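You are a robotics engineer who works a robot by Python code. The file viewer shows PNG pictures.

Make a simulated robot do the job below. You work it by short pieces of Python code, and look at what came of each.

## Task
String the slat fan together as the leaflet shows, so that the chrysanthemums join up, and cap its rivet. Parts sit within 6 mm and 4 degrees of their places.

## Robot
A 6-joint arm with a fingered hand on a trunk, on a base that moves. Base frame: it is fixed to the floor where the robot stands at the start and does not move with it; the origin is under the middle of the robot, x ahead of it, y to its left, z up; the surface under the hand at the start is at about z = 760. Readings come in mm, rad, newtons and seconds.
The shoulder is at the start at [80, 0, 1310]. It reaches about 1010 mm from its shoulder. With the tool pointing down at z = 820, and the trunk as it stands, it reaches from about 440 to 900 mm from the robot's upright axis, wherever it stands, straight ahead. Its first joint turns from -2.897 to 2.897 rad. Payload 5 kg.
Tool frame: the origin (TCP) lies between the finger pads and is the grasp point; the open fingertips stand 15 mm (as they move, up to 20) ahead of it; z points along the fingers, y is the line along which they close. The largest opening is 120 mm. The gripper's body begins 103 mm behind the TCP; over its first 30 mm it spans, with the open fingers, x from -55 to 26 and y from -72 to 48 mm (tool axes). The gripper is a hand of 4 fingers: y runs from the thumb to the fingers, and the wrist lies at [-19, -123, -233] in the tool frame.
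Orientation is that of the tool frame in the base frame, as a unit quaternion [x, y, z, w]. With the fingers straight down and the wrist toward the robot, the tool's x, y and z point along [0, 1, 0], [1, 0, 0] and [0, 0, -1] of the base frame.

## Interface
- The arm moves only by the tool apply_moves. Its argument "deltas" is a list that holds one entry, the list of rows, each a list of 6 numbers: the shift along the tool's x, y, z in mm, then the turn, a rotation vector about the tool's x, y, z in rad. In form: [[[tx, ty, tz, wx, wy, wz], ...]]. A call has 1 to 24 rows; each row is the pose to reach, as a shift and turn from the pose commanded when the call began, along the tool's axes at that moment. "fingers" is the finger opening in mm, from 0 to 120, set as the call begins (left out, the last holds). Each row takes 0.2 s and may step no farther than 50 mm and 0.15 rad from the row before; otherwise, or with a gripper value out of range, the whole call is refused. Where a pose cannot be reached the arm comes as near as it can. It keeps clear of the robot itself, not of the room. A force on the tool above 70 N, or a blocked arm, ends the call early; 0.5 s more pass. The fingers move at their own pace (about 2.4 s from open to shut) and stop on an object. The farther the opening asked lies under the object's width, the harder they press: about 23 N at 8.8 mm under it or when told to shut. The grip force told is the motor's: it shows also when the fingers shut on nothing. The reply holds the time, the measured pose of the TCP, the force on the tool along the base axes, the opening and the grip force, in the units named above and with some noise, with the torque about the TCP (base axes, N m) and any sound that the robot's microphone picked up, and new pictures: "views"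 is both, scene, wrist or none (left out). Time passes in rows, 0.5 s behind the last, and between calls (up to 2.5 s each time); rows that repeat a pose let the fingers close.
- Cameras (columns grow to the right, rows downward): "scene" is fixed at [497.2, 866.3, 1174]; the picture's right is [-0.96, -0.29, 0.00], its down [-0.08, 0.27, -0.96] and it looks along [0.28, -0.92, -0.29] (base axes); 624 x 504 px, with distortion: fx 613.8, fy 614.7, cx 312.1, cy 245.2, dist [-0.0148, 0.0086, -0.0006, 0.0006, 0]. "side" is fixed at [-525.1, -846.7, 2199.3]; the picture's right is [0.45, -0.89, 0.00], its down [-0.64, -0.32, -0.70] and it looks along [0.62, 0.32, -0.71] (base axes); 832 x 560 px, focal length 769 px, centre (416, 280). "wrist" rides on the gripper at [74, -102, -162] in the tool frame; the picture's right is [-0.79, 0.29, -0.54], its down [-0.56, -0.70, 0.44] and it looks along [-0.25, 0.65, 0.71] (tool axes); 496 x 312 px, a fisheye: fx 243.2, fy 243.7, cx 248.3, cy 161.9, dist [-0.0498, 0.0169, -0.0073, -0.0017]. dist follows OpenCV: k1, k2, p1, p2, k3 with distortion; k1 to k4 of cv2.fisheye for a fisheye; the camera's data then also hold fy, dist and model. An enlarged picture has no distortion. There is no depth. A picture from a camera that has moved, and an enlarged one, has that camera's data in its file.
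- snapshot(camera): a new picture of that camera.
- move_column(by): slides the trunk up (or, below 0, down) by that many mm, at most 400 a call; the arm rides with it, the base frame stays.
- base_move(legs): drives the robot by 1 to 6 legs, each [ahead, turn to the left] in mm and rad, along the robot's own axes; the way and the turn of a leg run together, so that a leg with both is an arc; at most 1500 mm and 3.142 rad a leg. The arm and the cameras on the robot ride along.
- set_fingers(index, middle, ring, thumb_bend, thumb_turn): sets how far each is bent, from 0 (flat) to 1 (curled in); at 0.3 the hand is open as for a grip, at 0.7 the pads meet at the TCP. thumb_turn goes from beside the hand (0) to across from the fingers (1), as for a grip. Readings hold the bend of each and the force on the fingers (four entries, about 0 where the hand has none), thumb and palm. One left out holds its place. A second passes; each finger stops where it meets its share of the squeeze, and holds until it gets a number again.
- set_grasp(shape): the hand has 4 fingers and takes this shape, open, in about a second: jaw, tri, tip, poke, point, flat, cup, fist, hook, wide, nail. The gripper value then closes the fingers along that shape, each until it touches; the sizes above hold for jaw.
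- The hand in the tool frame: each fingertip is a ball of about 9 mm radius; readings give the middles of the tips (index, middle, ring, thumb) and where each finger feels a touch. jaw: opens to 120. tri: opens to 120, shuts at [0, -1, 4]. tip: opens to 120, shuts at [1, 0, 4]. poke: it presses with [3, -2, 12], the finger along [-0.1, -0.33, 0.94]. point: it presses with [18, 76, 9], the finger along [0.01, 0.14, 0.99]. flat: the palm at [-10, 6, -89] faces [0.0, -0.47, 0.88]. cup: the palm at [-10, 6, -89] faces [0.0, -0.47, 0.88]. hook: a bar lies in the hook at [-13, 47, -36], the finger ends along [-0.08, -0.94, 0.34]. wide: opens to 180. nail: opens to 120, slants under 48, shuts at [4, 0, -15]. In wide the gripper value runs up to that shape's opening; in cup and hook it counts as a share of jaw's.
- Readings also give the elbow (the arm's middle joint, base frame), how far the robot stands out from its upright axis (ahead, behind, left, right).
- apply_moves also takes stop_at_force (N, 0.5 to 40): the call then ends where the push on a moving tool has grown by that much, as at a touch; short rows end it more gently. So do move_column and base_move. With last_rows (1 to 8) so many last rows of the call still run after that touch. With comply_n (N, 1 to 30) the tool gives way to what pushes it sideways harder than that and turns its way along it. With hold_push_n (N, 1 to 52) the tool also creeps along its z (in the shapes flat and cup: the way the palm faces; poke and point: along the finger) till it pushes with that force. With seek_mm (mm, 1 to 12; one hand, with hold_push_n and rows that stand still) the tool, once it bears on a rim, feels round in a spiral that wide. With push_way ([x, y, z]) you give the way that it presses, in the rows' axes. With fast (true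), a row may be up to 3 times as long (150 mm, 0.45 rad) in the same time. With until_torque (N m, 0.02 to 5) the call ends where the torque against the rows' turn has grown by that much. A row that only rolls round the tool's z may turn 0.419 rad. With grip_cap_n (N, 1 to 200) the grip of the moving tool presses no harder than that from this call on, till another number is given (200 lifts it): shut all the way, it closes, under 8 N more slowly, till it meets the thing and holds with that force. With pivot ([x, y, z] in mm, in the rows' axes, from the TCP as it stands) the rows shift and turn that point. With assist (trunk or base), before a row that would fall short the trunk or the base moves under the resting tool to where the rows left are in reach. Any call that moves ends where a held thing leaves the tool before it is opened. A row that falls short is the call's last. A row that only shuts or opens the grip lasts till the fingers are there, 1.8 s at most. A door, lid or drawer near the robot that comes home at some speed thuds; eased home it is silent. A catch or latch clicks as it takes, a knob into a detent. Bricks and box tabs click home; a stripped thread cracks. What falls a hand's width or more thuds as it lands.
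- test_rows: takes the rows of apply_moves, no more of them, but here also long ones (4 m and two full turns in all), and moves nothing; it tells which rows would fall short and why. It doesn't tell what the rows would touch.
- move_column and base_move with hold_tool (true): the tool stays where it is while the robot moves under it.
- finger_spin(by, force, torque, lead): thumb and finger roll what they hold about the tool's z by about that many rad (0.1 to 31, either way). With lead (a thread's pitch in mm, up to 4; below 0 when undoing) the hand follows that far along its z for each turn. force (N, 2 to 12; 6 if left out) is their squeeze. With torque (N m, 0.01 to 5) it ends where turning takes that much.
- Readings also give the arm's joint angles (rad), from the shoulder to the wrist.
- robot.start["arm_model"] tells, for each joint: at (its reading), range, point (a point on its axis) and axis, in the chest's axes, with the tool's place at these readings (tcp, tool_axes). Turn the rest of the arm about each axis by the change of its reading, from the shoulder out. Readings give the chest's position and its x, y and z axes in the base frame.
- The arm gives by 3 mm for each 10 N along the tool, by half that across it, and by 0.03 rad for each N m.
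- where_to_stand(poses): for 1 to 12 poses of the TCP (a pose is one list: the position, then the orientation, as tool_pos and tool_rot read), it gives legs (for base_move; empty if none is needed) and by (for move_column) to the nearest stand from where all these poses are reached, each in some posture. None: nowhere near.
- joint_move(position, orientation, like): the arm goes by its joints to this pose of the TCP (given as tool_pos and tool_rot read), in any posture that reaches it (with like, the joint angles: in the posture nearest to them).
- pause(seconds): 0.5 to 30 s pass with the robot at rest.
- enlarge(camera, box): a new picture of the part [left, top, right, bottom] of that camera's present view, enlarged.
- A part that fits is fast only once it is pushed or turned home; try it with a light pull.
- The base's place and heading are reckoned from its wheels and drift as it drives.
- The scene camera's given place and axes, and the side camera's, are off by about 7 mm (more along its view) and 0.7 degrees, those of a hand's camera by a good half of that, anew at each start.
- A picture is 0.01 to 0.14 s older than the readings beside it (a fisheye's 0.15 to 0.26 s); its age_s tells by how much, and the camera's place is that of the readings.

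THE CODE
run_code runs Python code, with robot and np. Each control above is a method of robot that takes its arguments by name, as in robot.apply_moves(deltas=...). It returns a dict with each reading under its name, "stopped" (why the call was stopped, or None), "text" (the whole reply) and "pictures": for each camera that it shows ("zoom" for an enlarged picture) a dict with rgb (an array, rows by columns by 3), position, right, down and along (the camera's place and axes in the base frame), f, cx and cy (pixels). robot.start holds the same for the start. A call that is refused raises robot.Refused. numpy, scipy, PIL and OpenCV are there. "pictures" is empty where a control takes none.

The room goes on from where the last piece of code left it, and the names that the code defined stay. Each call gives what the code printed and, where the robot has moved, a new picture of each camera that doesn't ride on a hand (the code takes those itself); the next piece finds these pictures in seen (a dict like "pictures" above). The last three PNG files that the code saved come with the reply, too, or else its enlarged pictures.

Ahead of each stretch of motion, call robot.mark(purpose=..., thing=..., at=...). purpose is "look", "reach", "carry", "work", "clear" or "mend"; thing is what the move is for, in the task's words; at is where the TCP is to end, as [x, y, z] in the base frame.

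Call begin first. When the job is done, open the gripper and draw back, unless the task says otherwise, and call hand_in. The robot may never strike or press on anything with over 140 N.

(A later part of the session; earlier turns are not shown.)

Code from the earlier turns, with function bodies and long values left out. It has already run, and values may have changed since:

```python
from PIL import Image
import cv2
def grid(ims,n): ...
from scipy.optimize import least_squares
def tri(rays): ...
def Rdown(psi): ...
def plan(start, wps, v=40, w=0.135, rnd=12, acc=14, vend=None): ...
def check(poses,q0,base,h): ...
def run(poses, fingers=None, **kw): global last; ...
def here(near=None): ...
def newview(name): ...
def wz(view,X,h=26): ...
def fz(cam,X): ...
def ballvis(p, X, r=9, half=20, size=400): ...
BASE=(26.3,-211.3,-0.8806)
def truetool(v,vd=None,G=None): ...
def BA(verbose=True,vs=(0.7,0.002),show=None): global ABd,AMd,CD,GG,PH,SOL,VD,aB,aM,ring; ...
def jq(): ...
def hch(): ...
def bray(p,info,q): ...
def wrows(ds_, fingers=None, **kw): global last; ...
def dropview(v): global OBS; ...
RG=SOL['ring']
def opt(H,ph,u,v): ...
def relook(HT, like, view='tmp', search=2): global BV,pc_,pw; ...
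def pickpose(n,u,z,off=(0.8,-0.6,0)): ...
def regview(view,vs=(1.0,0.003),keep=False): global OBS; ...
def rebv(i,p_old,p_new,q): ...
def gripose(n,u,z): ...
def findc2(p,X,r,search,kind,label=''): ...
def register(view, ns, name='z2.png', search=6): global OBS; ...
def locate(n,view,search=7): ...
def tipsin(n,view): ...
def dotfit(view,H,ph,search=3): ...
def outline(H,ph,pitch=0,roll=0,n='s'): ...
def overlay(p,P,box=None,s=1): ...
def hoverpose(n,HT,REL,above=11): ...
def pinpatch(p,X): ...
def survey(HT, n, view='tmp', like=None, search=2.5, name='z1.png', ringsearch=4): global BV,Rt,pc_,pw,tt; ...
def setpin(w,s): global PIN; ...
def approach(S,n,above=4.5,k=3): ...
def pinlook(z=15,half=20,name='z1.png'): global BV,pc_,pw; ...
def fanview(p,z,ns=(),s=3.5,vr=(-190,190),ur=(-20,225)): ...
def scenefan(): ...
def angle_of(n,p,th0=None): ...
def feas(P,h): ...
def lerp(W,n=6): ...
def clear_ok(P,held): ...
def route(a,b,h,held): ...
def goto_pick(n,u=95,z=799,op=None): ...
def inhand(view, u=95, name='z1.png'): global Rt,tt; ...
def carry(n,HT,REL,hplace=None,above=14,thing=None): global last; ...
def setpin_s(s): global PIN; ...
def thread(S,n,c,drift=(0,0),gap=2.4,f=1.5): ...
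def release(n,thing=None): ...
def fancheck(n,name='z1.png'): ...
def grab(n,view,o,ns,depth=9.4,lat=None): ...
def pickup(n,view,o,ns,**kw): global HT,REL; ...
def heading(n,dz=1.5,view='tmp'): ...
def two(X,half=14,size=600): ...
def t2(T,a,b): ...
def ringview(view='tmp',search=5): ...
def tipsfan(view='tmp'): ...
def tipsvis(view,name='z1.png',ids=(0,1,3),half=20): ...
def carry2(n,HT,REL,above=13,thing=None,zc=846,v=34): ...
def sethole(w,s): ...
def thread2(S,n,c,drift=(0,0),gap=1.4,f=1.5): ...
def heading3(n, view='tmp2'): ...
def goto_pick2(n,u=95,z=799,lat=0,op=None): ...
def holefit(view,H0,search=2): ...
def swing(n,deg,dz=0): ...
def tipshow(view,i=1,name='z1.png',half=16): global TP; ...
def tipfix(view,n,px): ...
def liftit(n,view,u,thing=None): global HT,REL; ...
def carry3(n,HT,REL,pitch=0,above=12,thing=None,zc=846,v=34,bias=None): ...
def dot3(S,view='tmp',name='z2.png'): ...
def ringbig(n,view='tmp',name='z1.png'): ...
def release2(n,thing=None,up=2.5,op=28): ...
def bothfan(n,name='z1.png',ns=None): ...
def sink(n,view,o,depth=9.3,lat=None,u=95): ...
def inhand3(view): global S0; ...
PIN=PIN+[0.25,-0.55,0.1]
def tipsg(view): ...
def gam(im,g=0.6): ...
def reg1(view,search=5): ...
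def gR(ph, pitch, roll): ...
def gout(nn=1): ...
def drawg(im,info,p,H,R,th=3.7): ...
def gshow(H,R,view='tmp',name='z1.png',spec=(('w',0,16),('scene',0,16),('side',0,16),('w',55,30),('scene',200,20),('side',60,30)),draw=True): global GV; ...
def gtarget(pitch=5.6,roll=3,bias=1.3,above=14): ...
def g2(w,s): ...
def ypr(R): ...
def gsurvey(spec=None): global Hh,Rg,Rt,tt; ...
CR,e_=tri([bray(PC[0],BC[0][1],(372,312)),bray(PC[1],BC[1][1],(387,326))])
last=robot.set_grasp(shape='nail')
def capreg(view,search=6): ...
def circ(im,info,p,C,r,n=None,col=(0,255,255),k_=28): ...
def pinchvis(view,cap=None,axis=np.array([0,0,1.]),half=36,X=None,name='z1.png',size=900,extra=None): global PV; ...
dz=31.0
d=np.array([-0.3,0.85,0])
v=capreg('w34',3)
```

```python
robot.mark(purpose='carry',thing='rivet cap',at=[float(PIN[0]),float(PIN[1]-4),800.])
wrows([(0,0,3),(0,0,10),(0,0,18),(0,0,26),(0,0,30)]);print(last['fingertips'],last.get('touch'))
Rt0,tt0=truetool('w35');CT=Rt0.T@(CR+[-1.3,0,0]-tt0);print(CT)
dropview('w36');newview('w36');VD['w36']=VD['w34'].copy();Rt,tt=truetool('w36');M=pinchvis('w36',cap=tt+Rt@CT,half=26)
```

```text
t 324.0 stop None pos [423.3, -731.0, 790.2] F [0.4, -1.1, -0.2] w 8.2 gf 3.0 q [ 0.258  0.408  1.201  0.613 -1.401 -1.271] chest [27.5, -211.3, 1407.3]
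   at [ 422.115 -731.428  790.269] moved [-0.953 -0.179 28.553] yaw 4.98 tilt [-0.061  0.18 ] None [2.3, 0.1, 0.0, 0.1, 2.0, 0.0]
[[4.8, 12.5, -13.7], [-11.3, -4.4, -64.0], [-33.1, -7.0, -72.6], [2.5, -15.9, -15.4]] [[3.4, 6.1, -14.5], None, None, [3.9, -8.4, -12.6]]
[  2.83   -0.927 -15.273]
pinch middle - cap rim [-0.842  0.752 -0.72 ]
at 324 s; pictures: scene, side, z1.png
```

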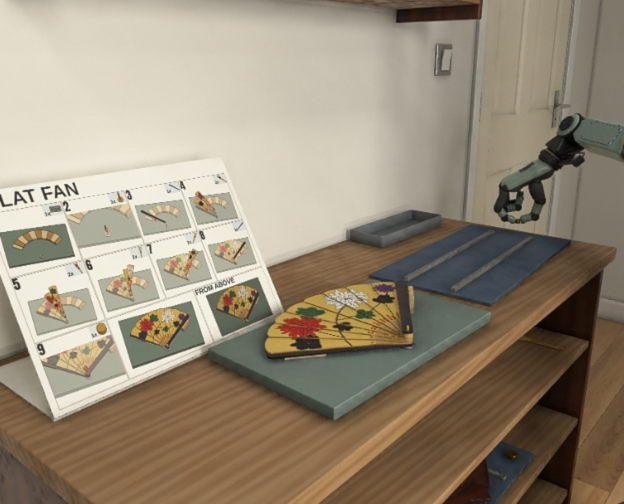

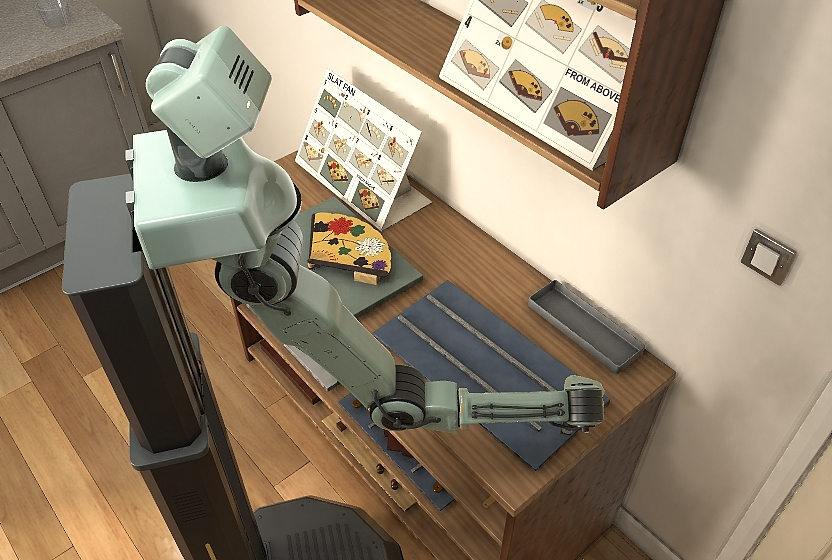

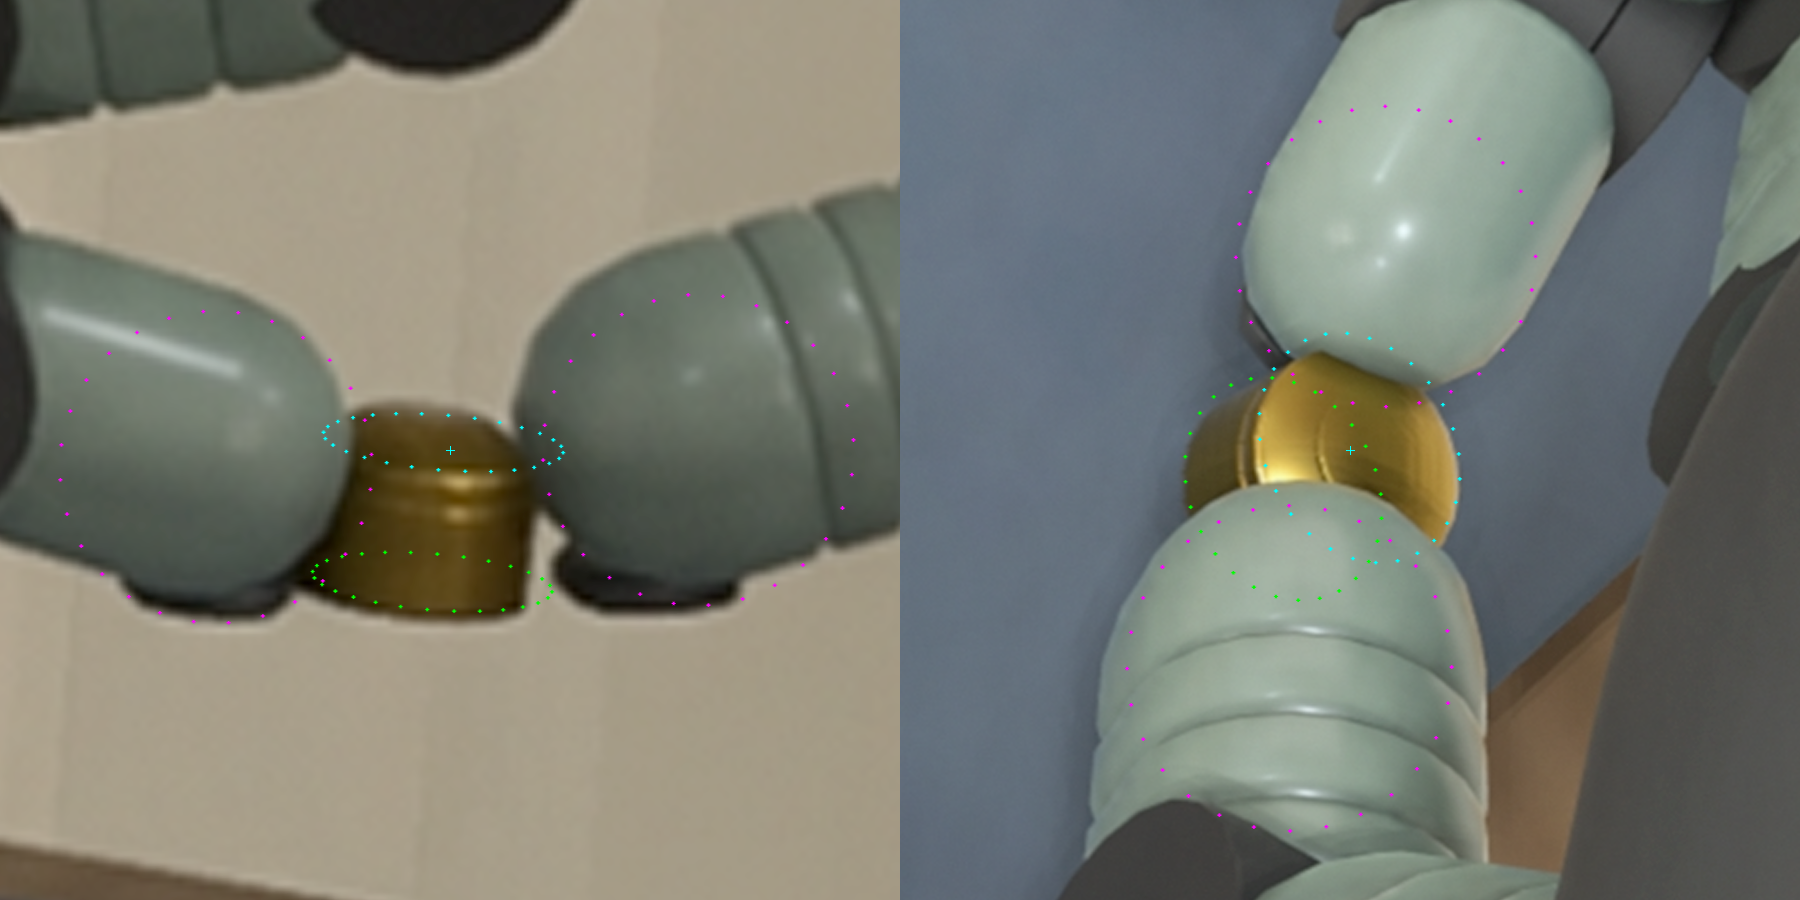

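```python
X=PIN-[0,0,4]
PP=[fz('scene',X),fz('side',X)];BP=[ballvis(p,X,0,12,720) for p in PP]
Image.fromarray(grid([gam(b[0],0.7) for b in BP],2)).save('z3.png')
CT=CT+[0,0,0.4]
PSI=7.
h0=here();Rd=Rdown(PSI)
g=np.r_[PIN+[0,0,13+8.3]-Rd@CT,PSI]
a=np.r_[h0[:2]+(g[:2]-h0[:2])*0.08,815,h0[3]]
ps=plan(h0,[a,g+[0,0,14,0],g],rnd=16,v=36,acc=8);c=check(ps,jq(),BASE,hch());print(len(ps),c,g)
print(np.round(ps[::2],0))
```

```text
26 {'margin': np.float64(0.54), 'elbow': np.float64(1.23), 'err': np.float64(0.0), 'q': array([-1.435,  0.27 ,  0.   ,  1.497, -0.276, -1.18 ,  0.46 ])} [610.954  17.517 820.565   7.   ]
[[ 424. -725.  793.    5.]
 [ 432. -691.  807.    5.]
 [ 448. -627.  816.    5.]
 [ 466. -559.  818.    5.]
 [ 483. -491.  820.    6.]
 [ 500. -423.  822.    6.]
 [ 517. -355.  824.    6.]
 [ 534. -287.  826.    6.]
 [ 551. -218.  828.    6.]
 [ 569. -150.  830.    7.]
 [ 586.  -82.  832.    7.]
 [ 602.  -18.  834.    7.]
 [ 611.   17.  827.    7.]]
at 324 s; pictures: z3.png
```

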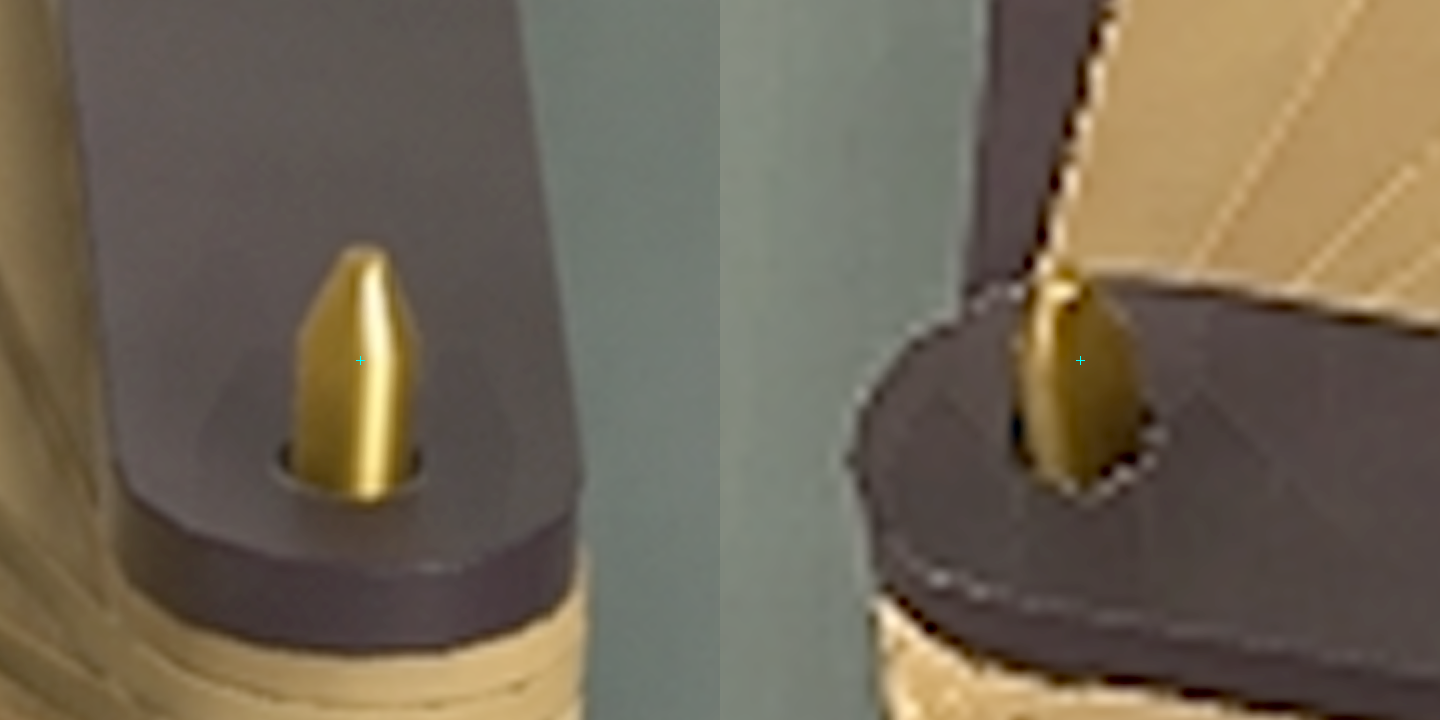

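```python
Pn,e_=tri([bray(PP[0],BP[0][1],(365,250)),bray(PP[1],BP[1][1],(342,280))]);print(Pn,e_,Pn-PIN)
GH,e_=tri([bray(PP[0],BP[0][1],(350,468)),bray(PP[1],BP[1][1],(368,432))]);print(GH,e_)
PIN=(PIN+Pn)/2
g=np.r_[PIN+[0,0,13+8.3]-Rd@CT,PSI]
ps=plan(h0,[a,g+[0,0,14,0],g],rnd=16,v=44,acc=9);print(len(ps))
robot.mark(purpose='carry',thing='rivet cap',at=[float(g[0]),float(g[1]),800.])
run(ps);print(last.get('touch'),last['finger forces'])
v0=ringview('tmp',6);Image.fromarray(v0).save('z2.png');Rt,tt=truetool('tmp');Cc=tt+Rt@CT;print('cap base - pin',Cc-[0,0,8.3]-PIN)
def pinx(im,info,p):
    circ(im,info,p,PIN,0.7,np.array([0,0,1.]),col=(255,0,0),k_=8);circ(im,info,p,np.r_[PIN[:2],GH[2]],2.0,np.array([0,0,1.]),col=(255,0,0),k_=12);circ(im,info,p,RG,12.95,np.array([0,0,1.]),col=(255,255,0),k_=48)
M=pinchvis('tmp',cap=Cc,half=28,X=(Cc+PIN)/2-[0,0,3],extra=pinx)
```

```text
[609.632  20.322 814.075] [np.float64(0.16545343901723628), np.float64(0.16545343901722848)] [-0.057  0.108 -0.064]
[609.84   20.498 806.383] [np.float64(0.11607234771298357), np.float64(0.1160723477130052)]
22
t 328.7 stop None pos [609.7, 20.1, 819.2] F [1.2, -0.2, -0.5] w 7.3 gf 4.8 q [-1.44   0.269  1.494 -0.278 -1.178  0.466] chest [27.5, -211.2, 1407.3]
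   at [608.483  18.162 819.559] yaw 6.86 tilt [0.045 0.109]
[[4.6, 5.0, -10.8], None, None, [2.5, -8.6, -12.7]] [3.9, 0.0, 0.1, 0.1, 3.7, 0.0]
ring shift [ 2.156 -0.08   0.   ] 4.426518177859305
cap base - pin [-0.291  0.485 12.03 ]
pinch middle - cap rim [-0.91   0.665  0.277]
at 329 s; pictures: scene, side, z2.png, z1.png
```

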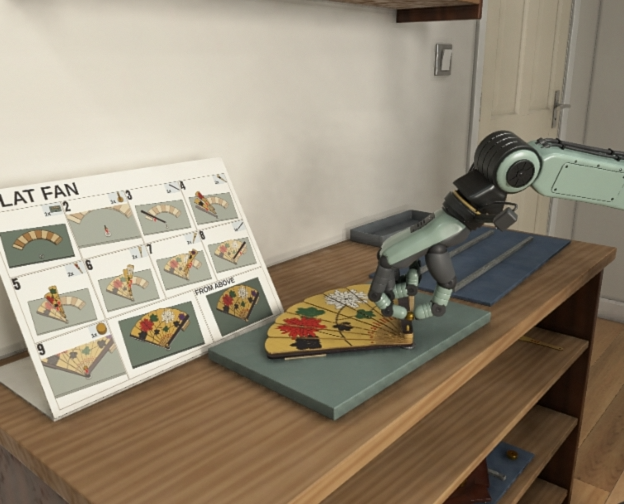

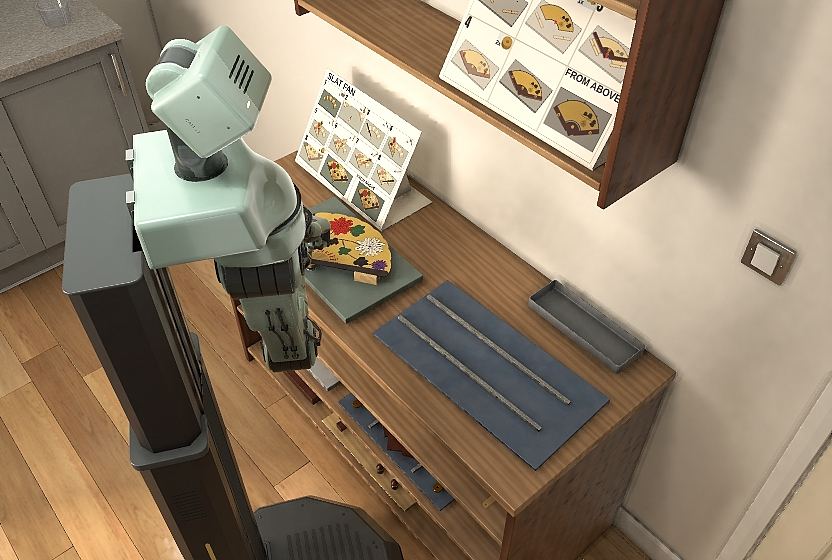

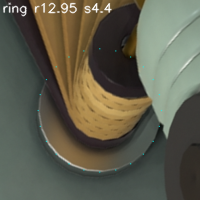

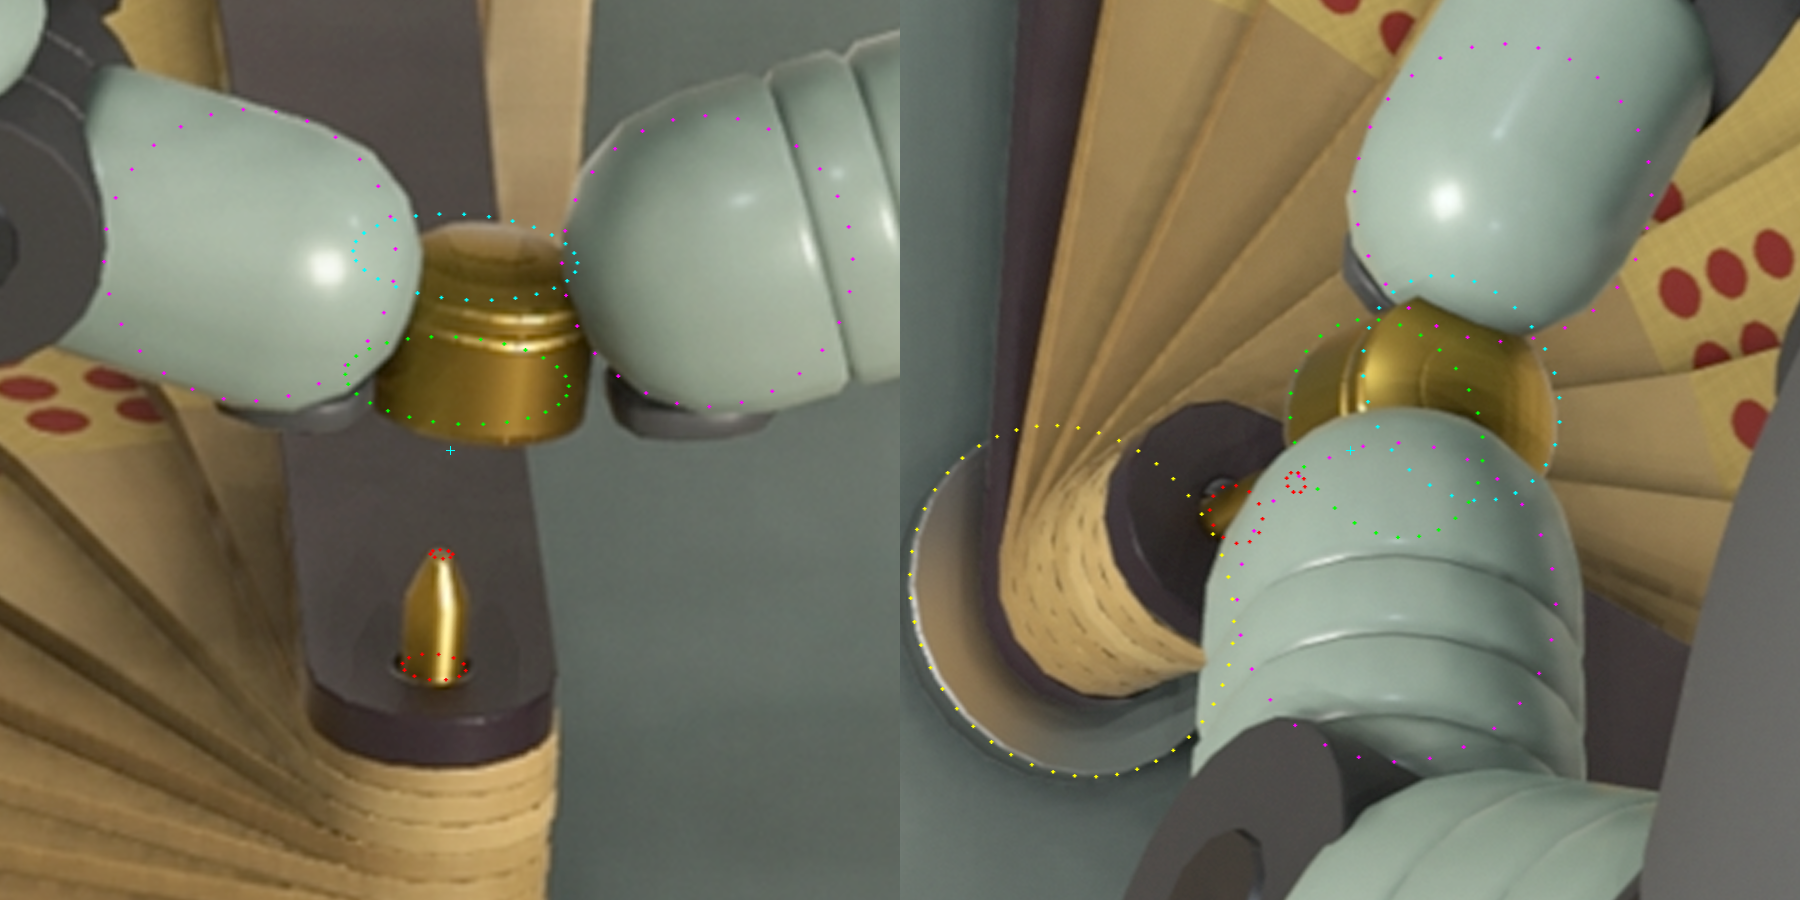

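```python
def capviews(Cc,half=19,size=950,dz=0):
    global PV
    X=(Cc+PIN)/2-[0,0,3+dz];PV=[];ims=[]
    for p in(fz('scene',X),wz('tmp',X,int(half*1.7))):
        im,info=ballvis(p,X,0,half,size);im=np.ascontiguousarray(gam(im,0.7));PV.append((p,info))
        for k in range(0,size,100):
            cv2.line(im,(k,0),(k,8),(255,255,255),1);cv2.line(im,(0,k),(8,k),(255,255,255),1)
        ims.append(im)
    return ims
IMS=capviews(Cc);Image.fromarray(grid(IMS,2)).save('z1.png')
```

```text
at 329 s; pictures: z1.png
```

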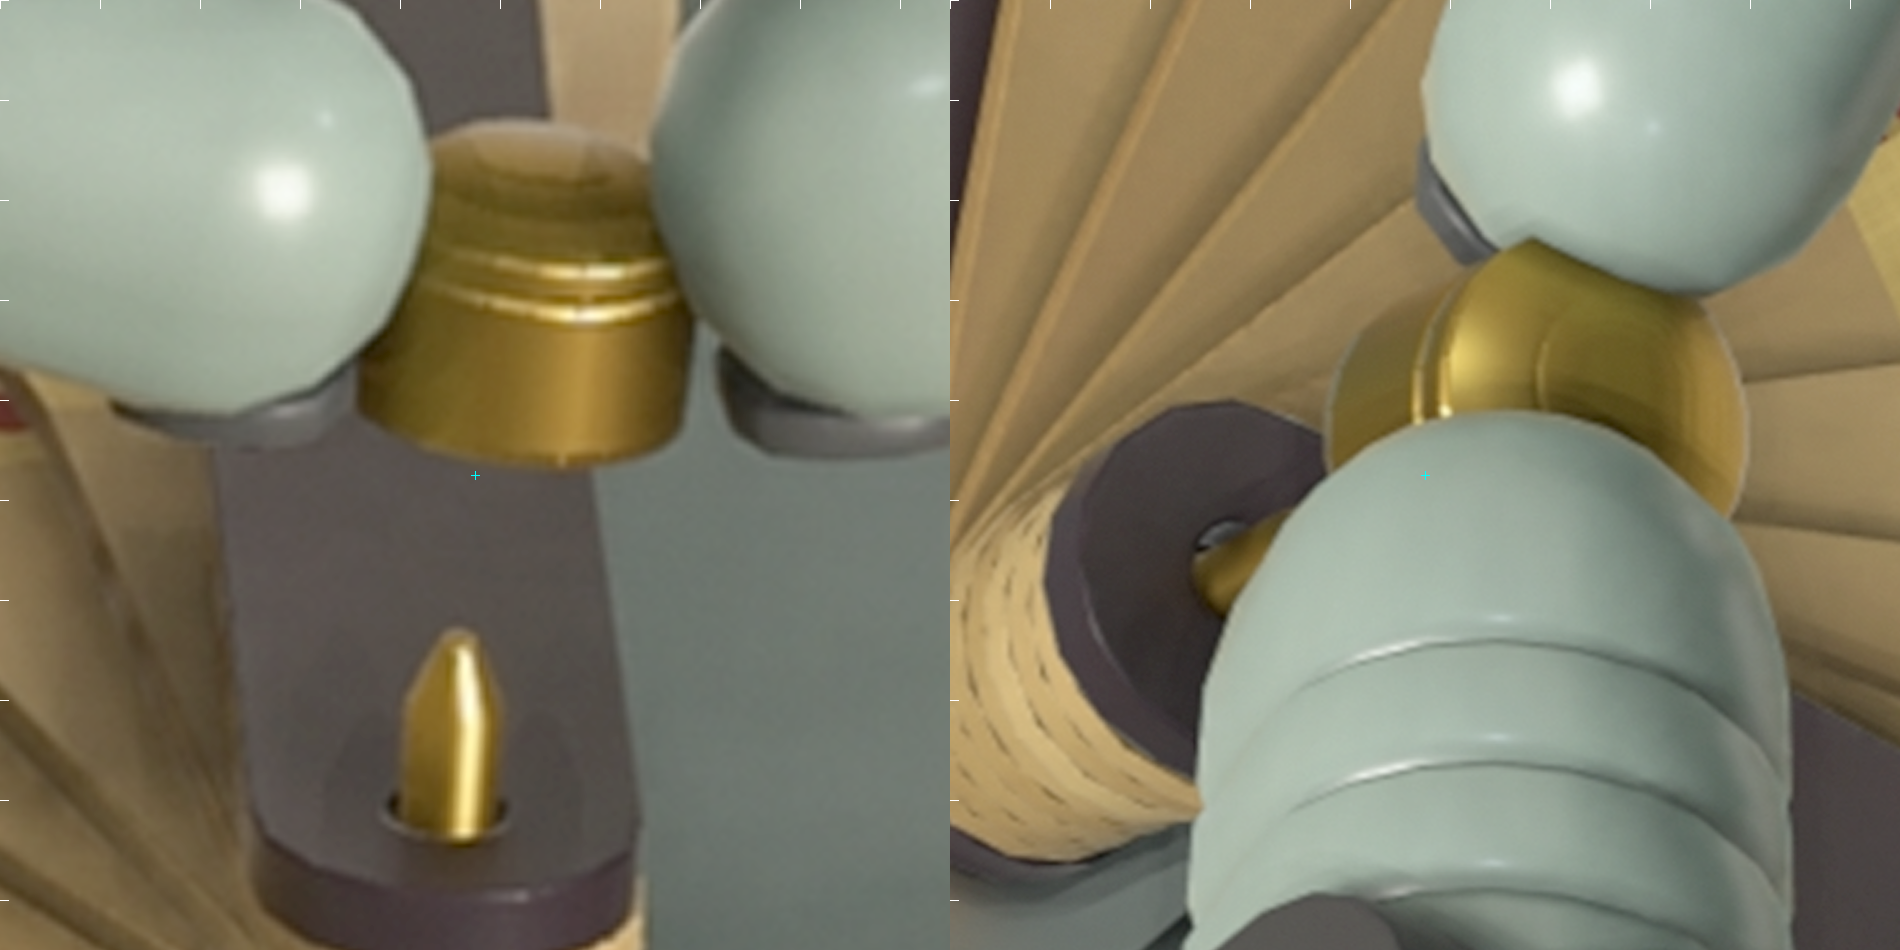

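```python
def pxs(pv,Q,shift=np.zeros(3)):
    p,info=pv;X,e1,e2,k,size=info;o=np.array(p['position']);d=np.cross(e1,e2);Q=np.atleast_2d(Q)-shift
    Qp=o+(Q-o)*(((X-o)@d)/((Q-o)@d))[:,None];return np.c_[size/2+k*(Qp-X)@e1,size/2+k*(Qp-X)@e2]
def ring3(C,r,n,k=720):
    a=np.cross(n,[0,1.,0]);a/=np.linalg.norm(a);b=np.cross(n,a);t=np.linspace(0,2*np.pi,k,endpoint=False)[:,None];return C+r*(a*np.cos(t)+b*np.sin(t))
def capfit(pts,B0,name='z2.png',tiltprior=4):
    ez=np.array([0,0,1.])
    def model(x):
        B=B0+x[:3];n=np.array([x[3]/57.3,x[4]/57.3,1]);n/=np.linalg.norm(n);sh=x[5:8]
        return {('s','base'):pxs(PV[0],ring3(B,6.7,n)),('s','rim'):pxs(PV[0],ring3(B+8.2*n,6.85,n)),('w','base'):pxs(PV[1],ring3(B,6.7,n),sh),('w','rim'):pxs(PV[1],ring3(B+8.2*n,6.85,n),sh),
                ('w','hub'):pxs(PV[1],ring3(GH,7.95,ez),sh),('w','hole'):pxs(PV[1],ring3(GH,2.42,ez),sh)}
    def f(x):
        m=model(x);r=[]
        for key,P in pts.items():
            C=m[key];c=C.mean(0)
            for q in np.array(P,float)-([950,0] if key[0]=='w' else [0,0]):
                dd=np.linalg.norm(C-q,axis=1);i=dd.argmin();tg=C[(i+1)%len(C)]-C[i-1];nn=np.array([tg[1],-tg[0]])/np.linalg.norm(tg);r.append((q-C[i])@nn/3)
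        return np.r_[r,x[3:5]/tiltprior,x[5:8]/2]
    s=least_squares(f,np.zeros(8),loss='soft_l1',diff_step=1e-3,x_scale=1,jac='2-point') if 0 else least_squares(f,np.full(8,1e-2),loss='soft_l1',jac=lambda x:np.array([(f(x+e*.02)-f(x-e*.02))/.04 for e in np.eye(8)]).T)
    x=s.x;m=model(x);ims=[im.copy() for im in IMS]
    for key,C in m.items():
        for q in C[::15]: cv2.circle(ims[key[0]=='w'],(int(q[0]*16),int(q[1]*16)),24,(0,255,255),-1,cv2.LINE_AA,4)
    Image.fromarray(grid(ims,2)).save(name)
    cov=np.linalg.inv(s.jac.T@s.jac)
    print('base - pin',B0+x[:3]-PIN,'tilt',x[3:5],'view shift',x[5:8],'rms px %.1f'%(3*np.sqrt(np.mean(s.fun[:-5]**2))),'sd',np.sqrt(np.diag(cov))[:5]);return B0+x[:3],x
pts={('s','base'):[(360,405),(400,436),(450,455),(510,465),(570,465),(620,460),(660,447),(683,420)],
('s','rim'):[(450,257),(520,272),(600,275),(665,265)],
('w','rim'):[(1705,303),(1738,365),(1749,430),(1745,480),(1733,515),(1500,255),(1465,295),(1445,350),(1441,400)],
('w','base'):[(1325,440),(1328,395),(1345,350),(1375,320)],
('w','hub'):[(1083,555),(1090,610),(1120,680),(1165,735),(1095,480),(1130,435),(1180,406)],
('w','hole'):[(1193,560),(1200,535),(1225,520),(1205,600)]}
Bc,x=capfit(pts,Cc-[1.3,0,9.5])
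```

```text
base - pin [-1.326  0.632 10.568] tilt [-2.418 -2.553] view shift [ 4.913 -2.092 -8.223] rms px 4.8 sd [0.269 0.174 0.113 1.095 0.699]
at 329 s; pictures: z2.png
```

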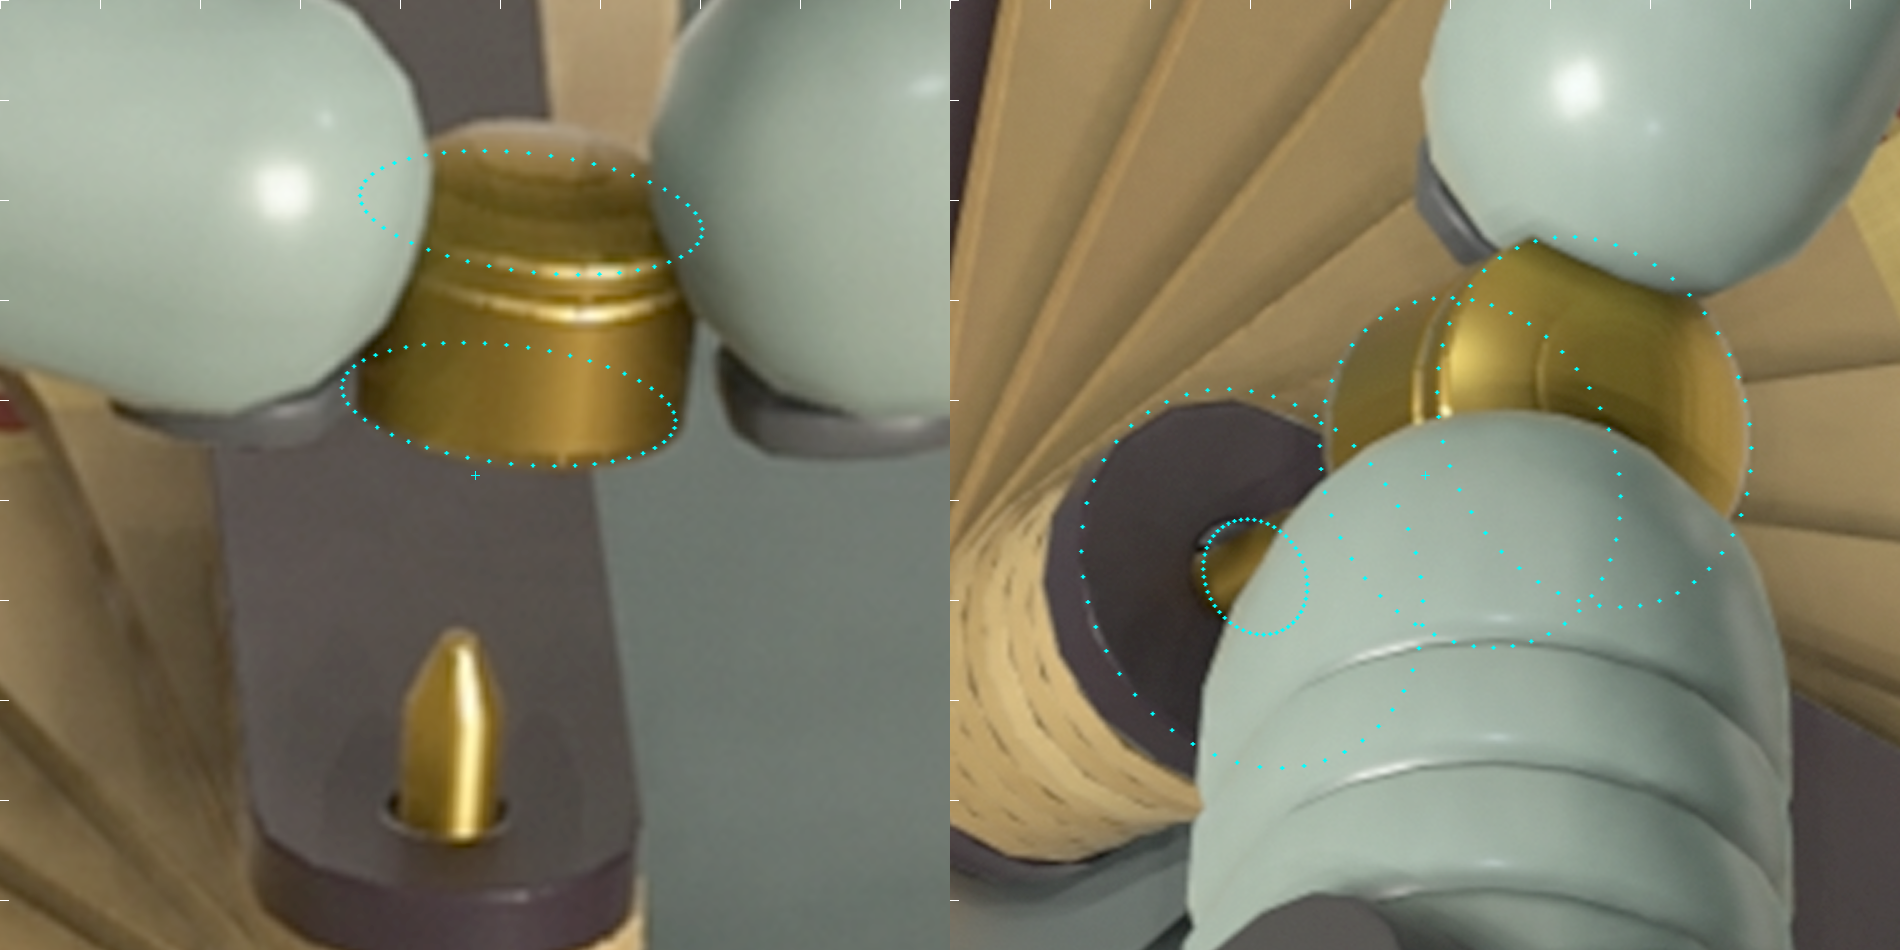

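```python
c=np.array([1.6,-0.3,0]);dz=7.3
wrows([c*.6+[0,0,-dz*.3],c+[0,0,-dz*.75],c+[0,0,-dz]],stop_at_force=1.5);print(last.get('touch'))
v0=ringview('tmp',4);Rt,tt=truetool('tmp');Cc=tt+Rt@CT;print('cap base - pin',Cc-[0,0,8.3]-PIN)
IMS=capviews(Cc,half=17,dz=2);Image.fromarray(grid(IMS,2)).save('z1.png')
```

```text
t 329.6 stop None pos [610.6, 19.4, 811.2] F [-0.2, -0.2, 0.0] w 7.3 gf 5.2 q [-1.436  0.269  1.471 -0.278 -1.155  0.469] chest [27.6, -211.0, 1407.3]
   at [611.377  18.853 811.551] moved [ 2.894  0.691 -8.008] yaw 7.05 tilt [0.007 0.047] None [3.9, 0.0, 0.0, 0.0, 3.8, 0.0]
[[4.1, 5.2, -11.7], None, None, [2.6, -8.2, -12.5]]
ring shift [-0.1   -1.418  0.   ] 3.973159166334833
cap base - pin [ 0.348 -0.15   4.02 ]
at 330 s; pictures: scene, side, z1.png
```

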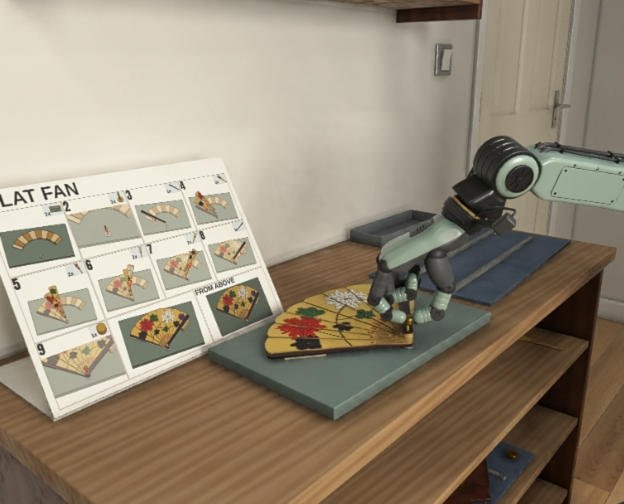

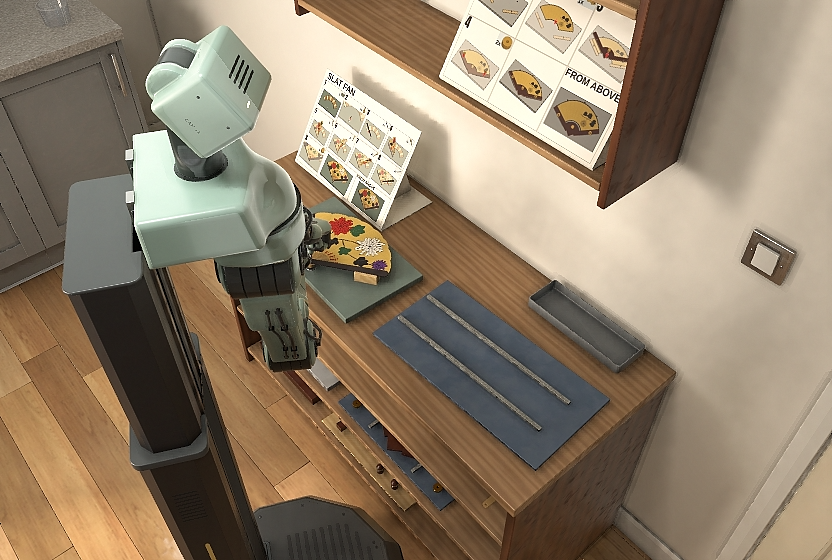

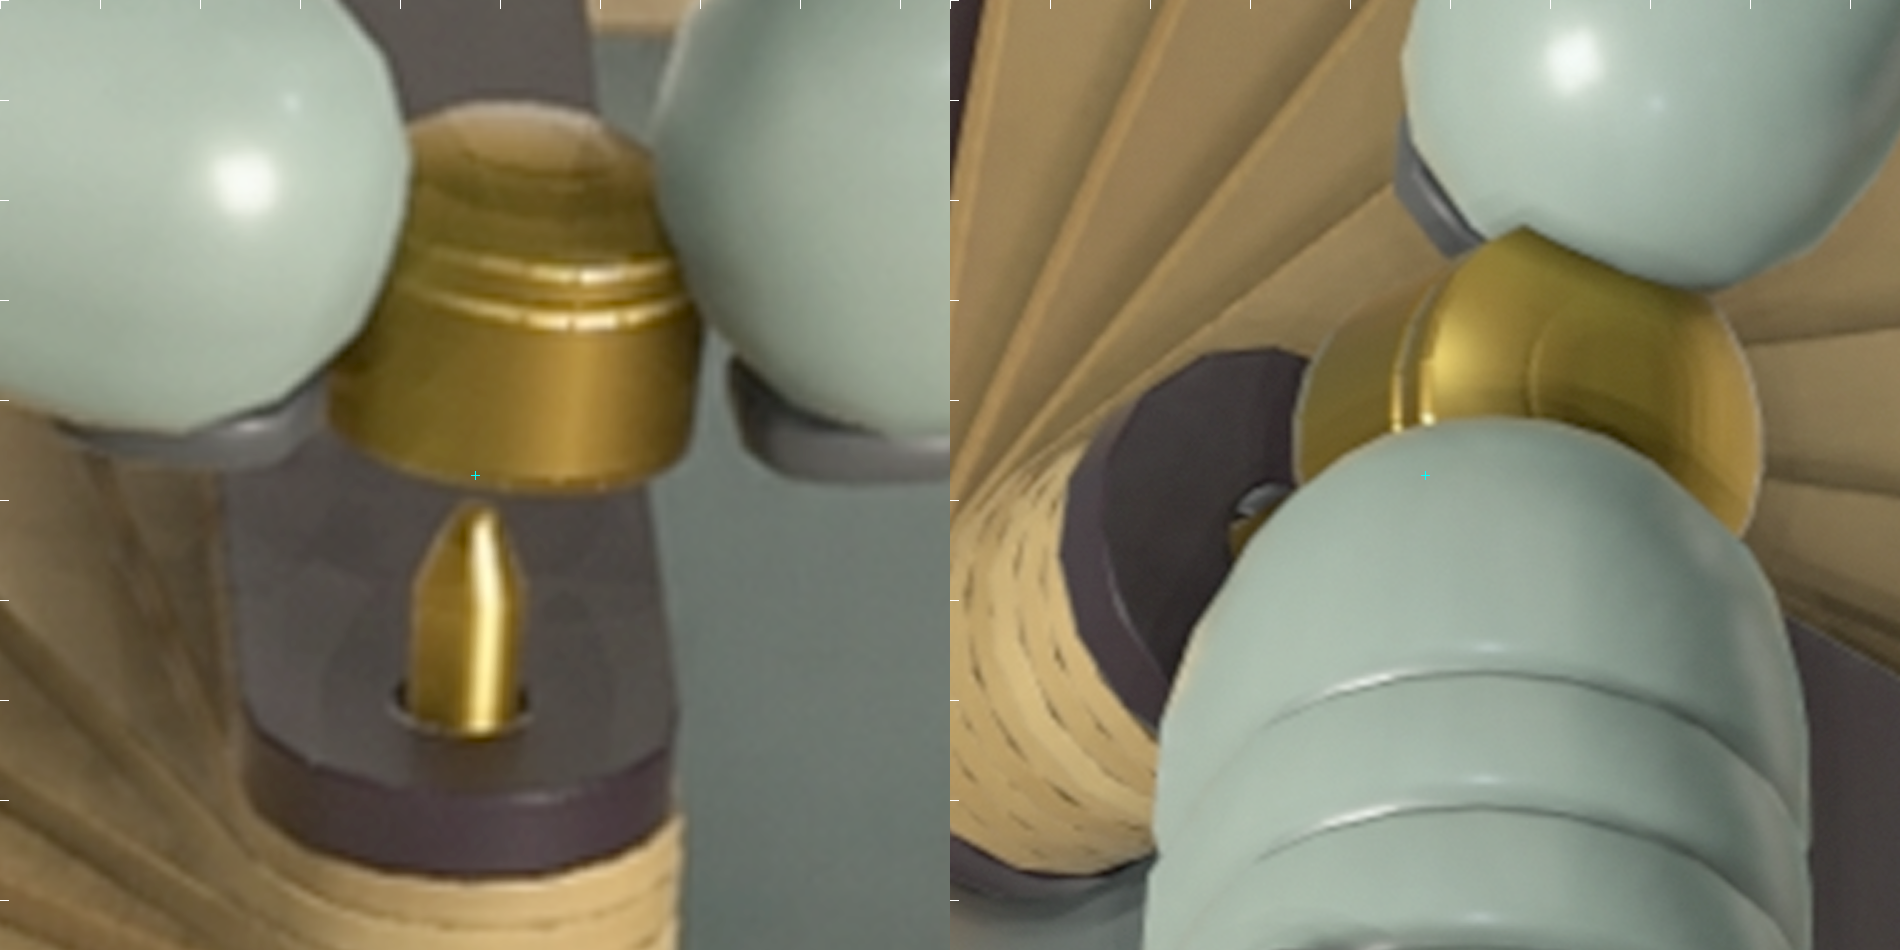

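```python
def capfit(pts,B0,name='z2.png',tiltprior=4):
    ez=np.array([0,0,1.]);N=11
    def model(x):
        B=B0+x[:3];n=np.array([x[3]/57.3,x[4]/57.3,1]);n/=np.linalg.norm(n);sh=x[5:8];rb=6.65+x[8];rr=6.95+x[9];hh=8.2+x[10]
        return {('s','base'):pxs(PV[0],ring3(B,rb,n)),('s','rim'):pxs(PV[0],ring3(B+hh*n,rr,n)),('w','base'):pxs(PV[1],ring3(B,rb,n),sh),('w','rim'):pxs(PV[1],ring3(B+hh*n,rr,n),sh),
                ('w','hub'):pxs(PV[1],ring3(GH,7.85,ez),sh),('w','hole'):pxs(PV[1],ring3(GH,2.5,ez),sh),('s','hub'):pxs(PV[0],ring3(GH,7.85,ez))}
    def f(x):
        m=model(x);r=[]
        for key,P in pts.items():
            if key[1]=='sil':
                C=m[('s','base')];r+=[(P[0]-C[:,0].min())/2,(P[1]-C[:,0].max())/2];continue
            C=m[key]
            for q in np.array(P,float)-([950,0] if key[0]=='w' else [0,0]):
                dd=np.linalg.norm(C-q,axis=1);i=dd.argmin();tg=C[(i+1)%len(C)]-C[i-1];nn=np.array([tg[1],-tg[0]])/np.linalg.norm(tg);r.append((q-C[i])@nn/4)
        return np.r_[r,x[3:5]/tiltprior,x[5:8]/1.5,x[8:]/0.15]
    s=least_squares(f,np.zeros(N),jac=lambda x:np.array([(f(x+e*.02)-f(x-e*.02))/.04 for e in np.eye(N)]).T)
    x=s.x;m=model(x);ims=[im.copy() for im in IMS]
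    for key,C in m.items():
        for q in C[::15]: cv2.circle(ims[key[0]=='w'],(int(q[0]*16),int(q[1]*16)),24,(0,255,255),-1,cv2.LINE_AA,4)
    Image.fromarray(grid(ims,2)).save(name)
    cov=np.linalg.inv(s.jac.T@s.jac)
    print('base - pin',B0+x[:3]-PIN,'tilt',x[3:5],'view shift',x[5:8],'sizes',x[8:],'rms px %.1f'%(4*np.sqrt(np.mean(s.fun[:-8]**2))),'sd',np.sqrt(np.diag(cov))[:5]);return B0+x[:3],x
pts={('s','sil'):(325,694),('s','base'):[(345,440),(400,470),(470,489),(540,494),(600,490),(660,476)],
('s','rim'):[(430,257),(510,272),(590,276),(665,268)],
('w','rim'):[(1712,295),(1750,365),(1762,435),(1757,495),(1742,535),(1490,245),(1452,290),(1430,350),(1426,410)],
('w','base'):[(1296,470),(1294,420),(1308,365),(1335,325)],
('w','hub'):[(1102,510),(1108,575),(1135,630),(1162,670),(1112,440),(1150,385),(1205,354)],
('w','hole'):[(1228,525),(1238,497),(1265,482)]}
Bc,x=capfit(pts,Cc-[1.3,0,9.5])
```

```text
base - pin [-0.863 -0.222  3.224] tilt [-0.88  -2.595] view shift [ 2.802 -1.361 -4.515] sizes [ 0.008 -0.053  0.184] rms px 4.4 sd [0.052 0.128 0.117 0.648 1.082]
at 330 s; pictures: z2.png
```

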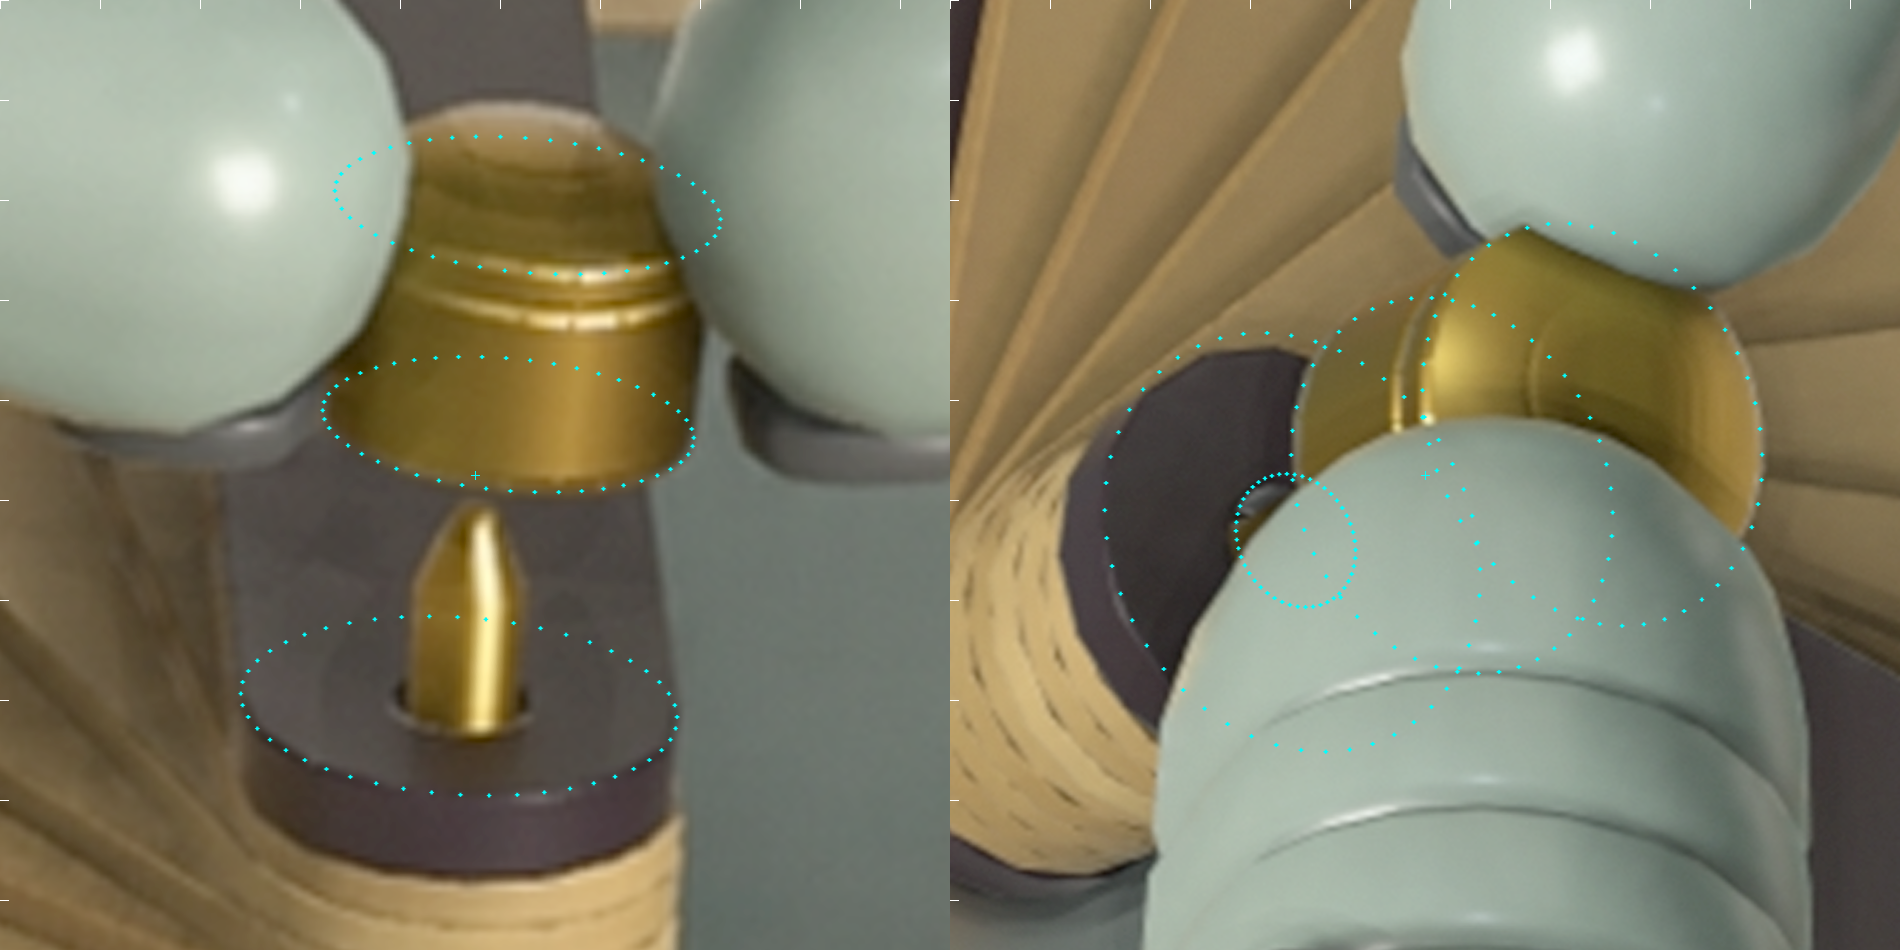

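```python
c=np.array([0.85,0.1,0])
wrows([c+[0,0,-z] for z in(1,2.5,4,5.5,7,8.3,9.5,10.5)],stop_at_force=2.0);print(last.get('touch'),[l for l in last['text'].split('\n') if 'sound' in l or 'stop' in l or 'hear' in l])
v0=ringview('tmp',4);Rt,tt=truetool('tmp');Cc=tt+Rt@CT;print('cap base - pin',Cc-[0,0,8.3]-PIN)
IMS=capviews(Cc,half=17,dz=0);Image.fromarray(grid(IMS,2)).save('z1.png')
```

```text
t 331.5 stop None pos [612.3, 18.8, 802.4] F [0.0, 0.3, 0.4] w 7.3 gf 5.5 q [-1.435  0.269  1.442 -0.281 -1.126  0.476] chest [27.7, -211.0, 1407.3]
   at [611.715  17.005 803.039] moved [ 0.338 -1.847 -8.512] yaw 6.98 tilt [0.082 0.007] None [3.9, 0.0, 0.0, 0.0, 3.8, 0.1]
[[3.7, 5.5, -11.2], None, None, [3.2, -7.6, -12.8]] []
ring shift [-0.343  0.677  0.   ] 4.559310675820882
cap base - pin [ 0.426  0.109 -4.496]
at 332 s; pictures: scene, side, z1.png
```

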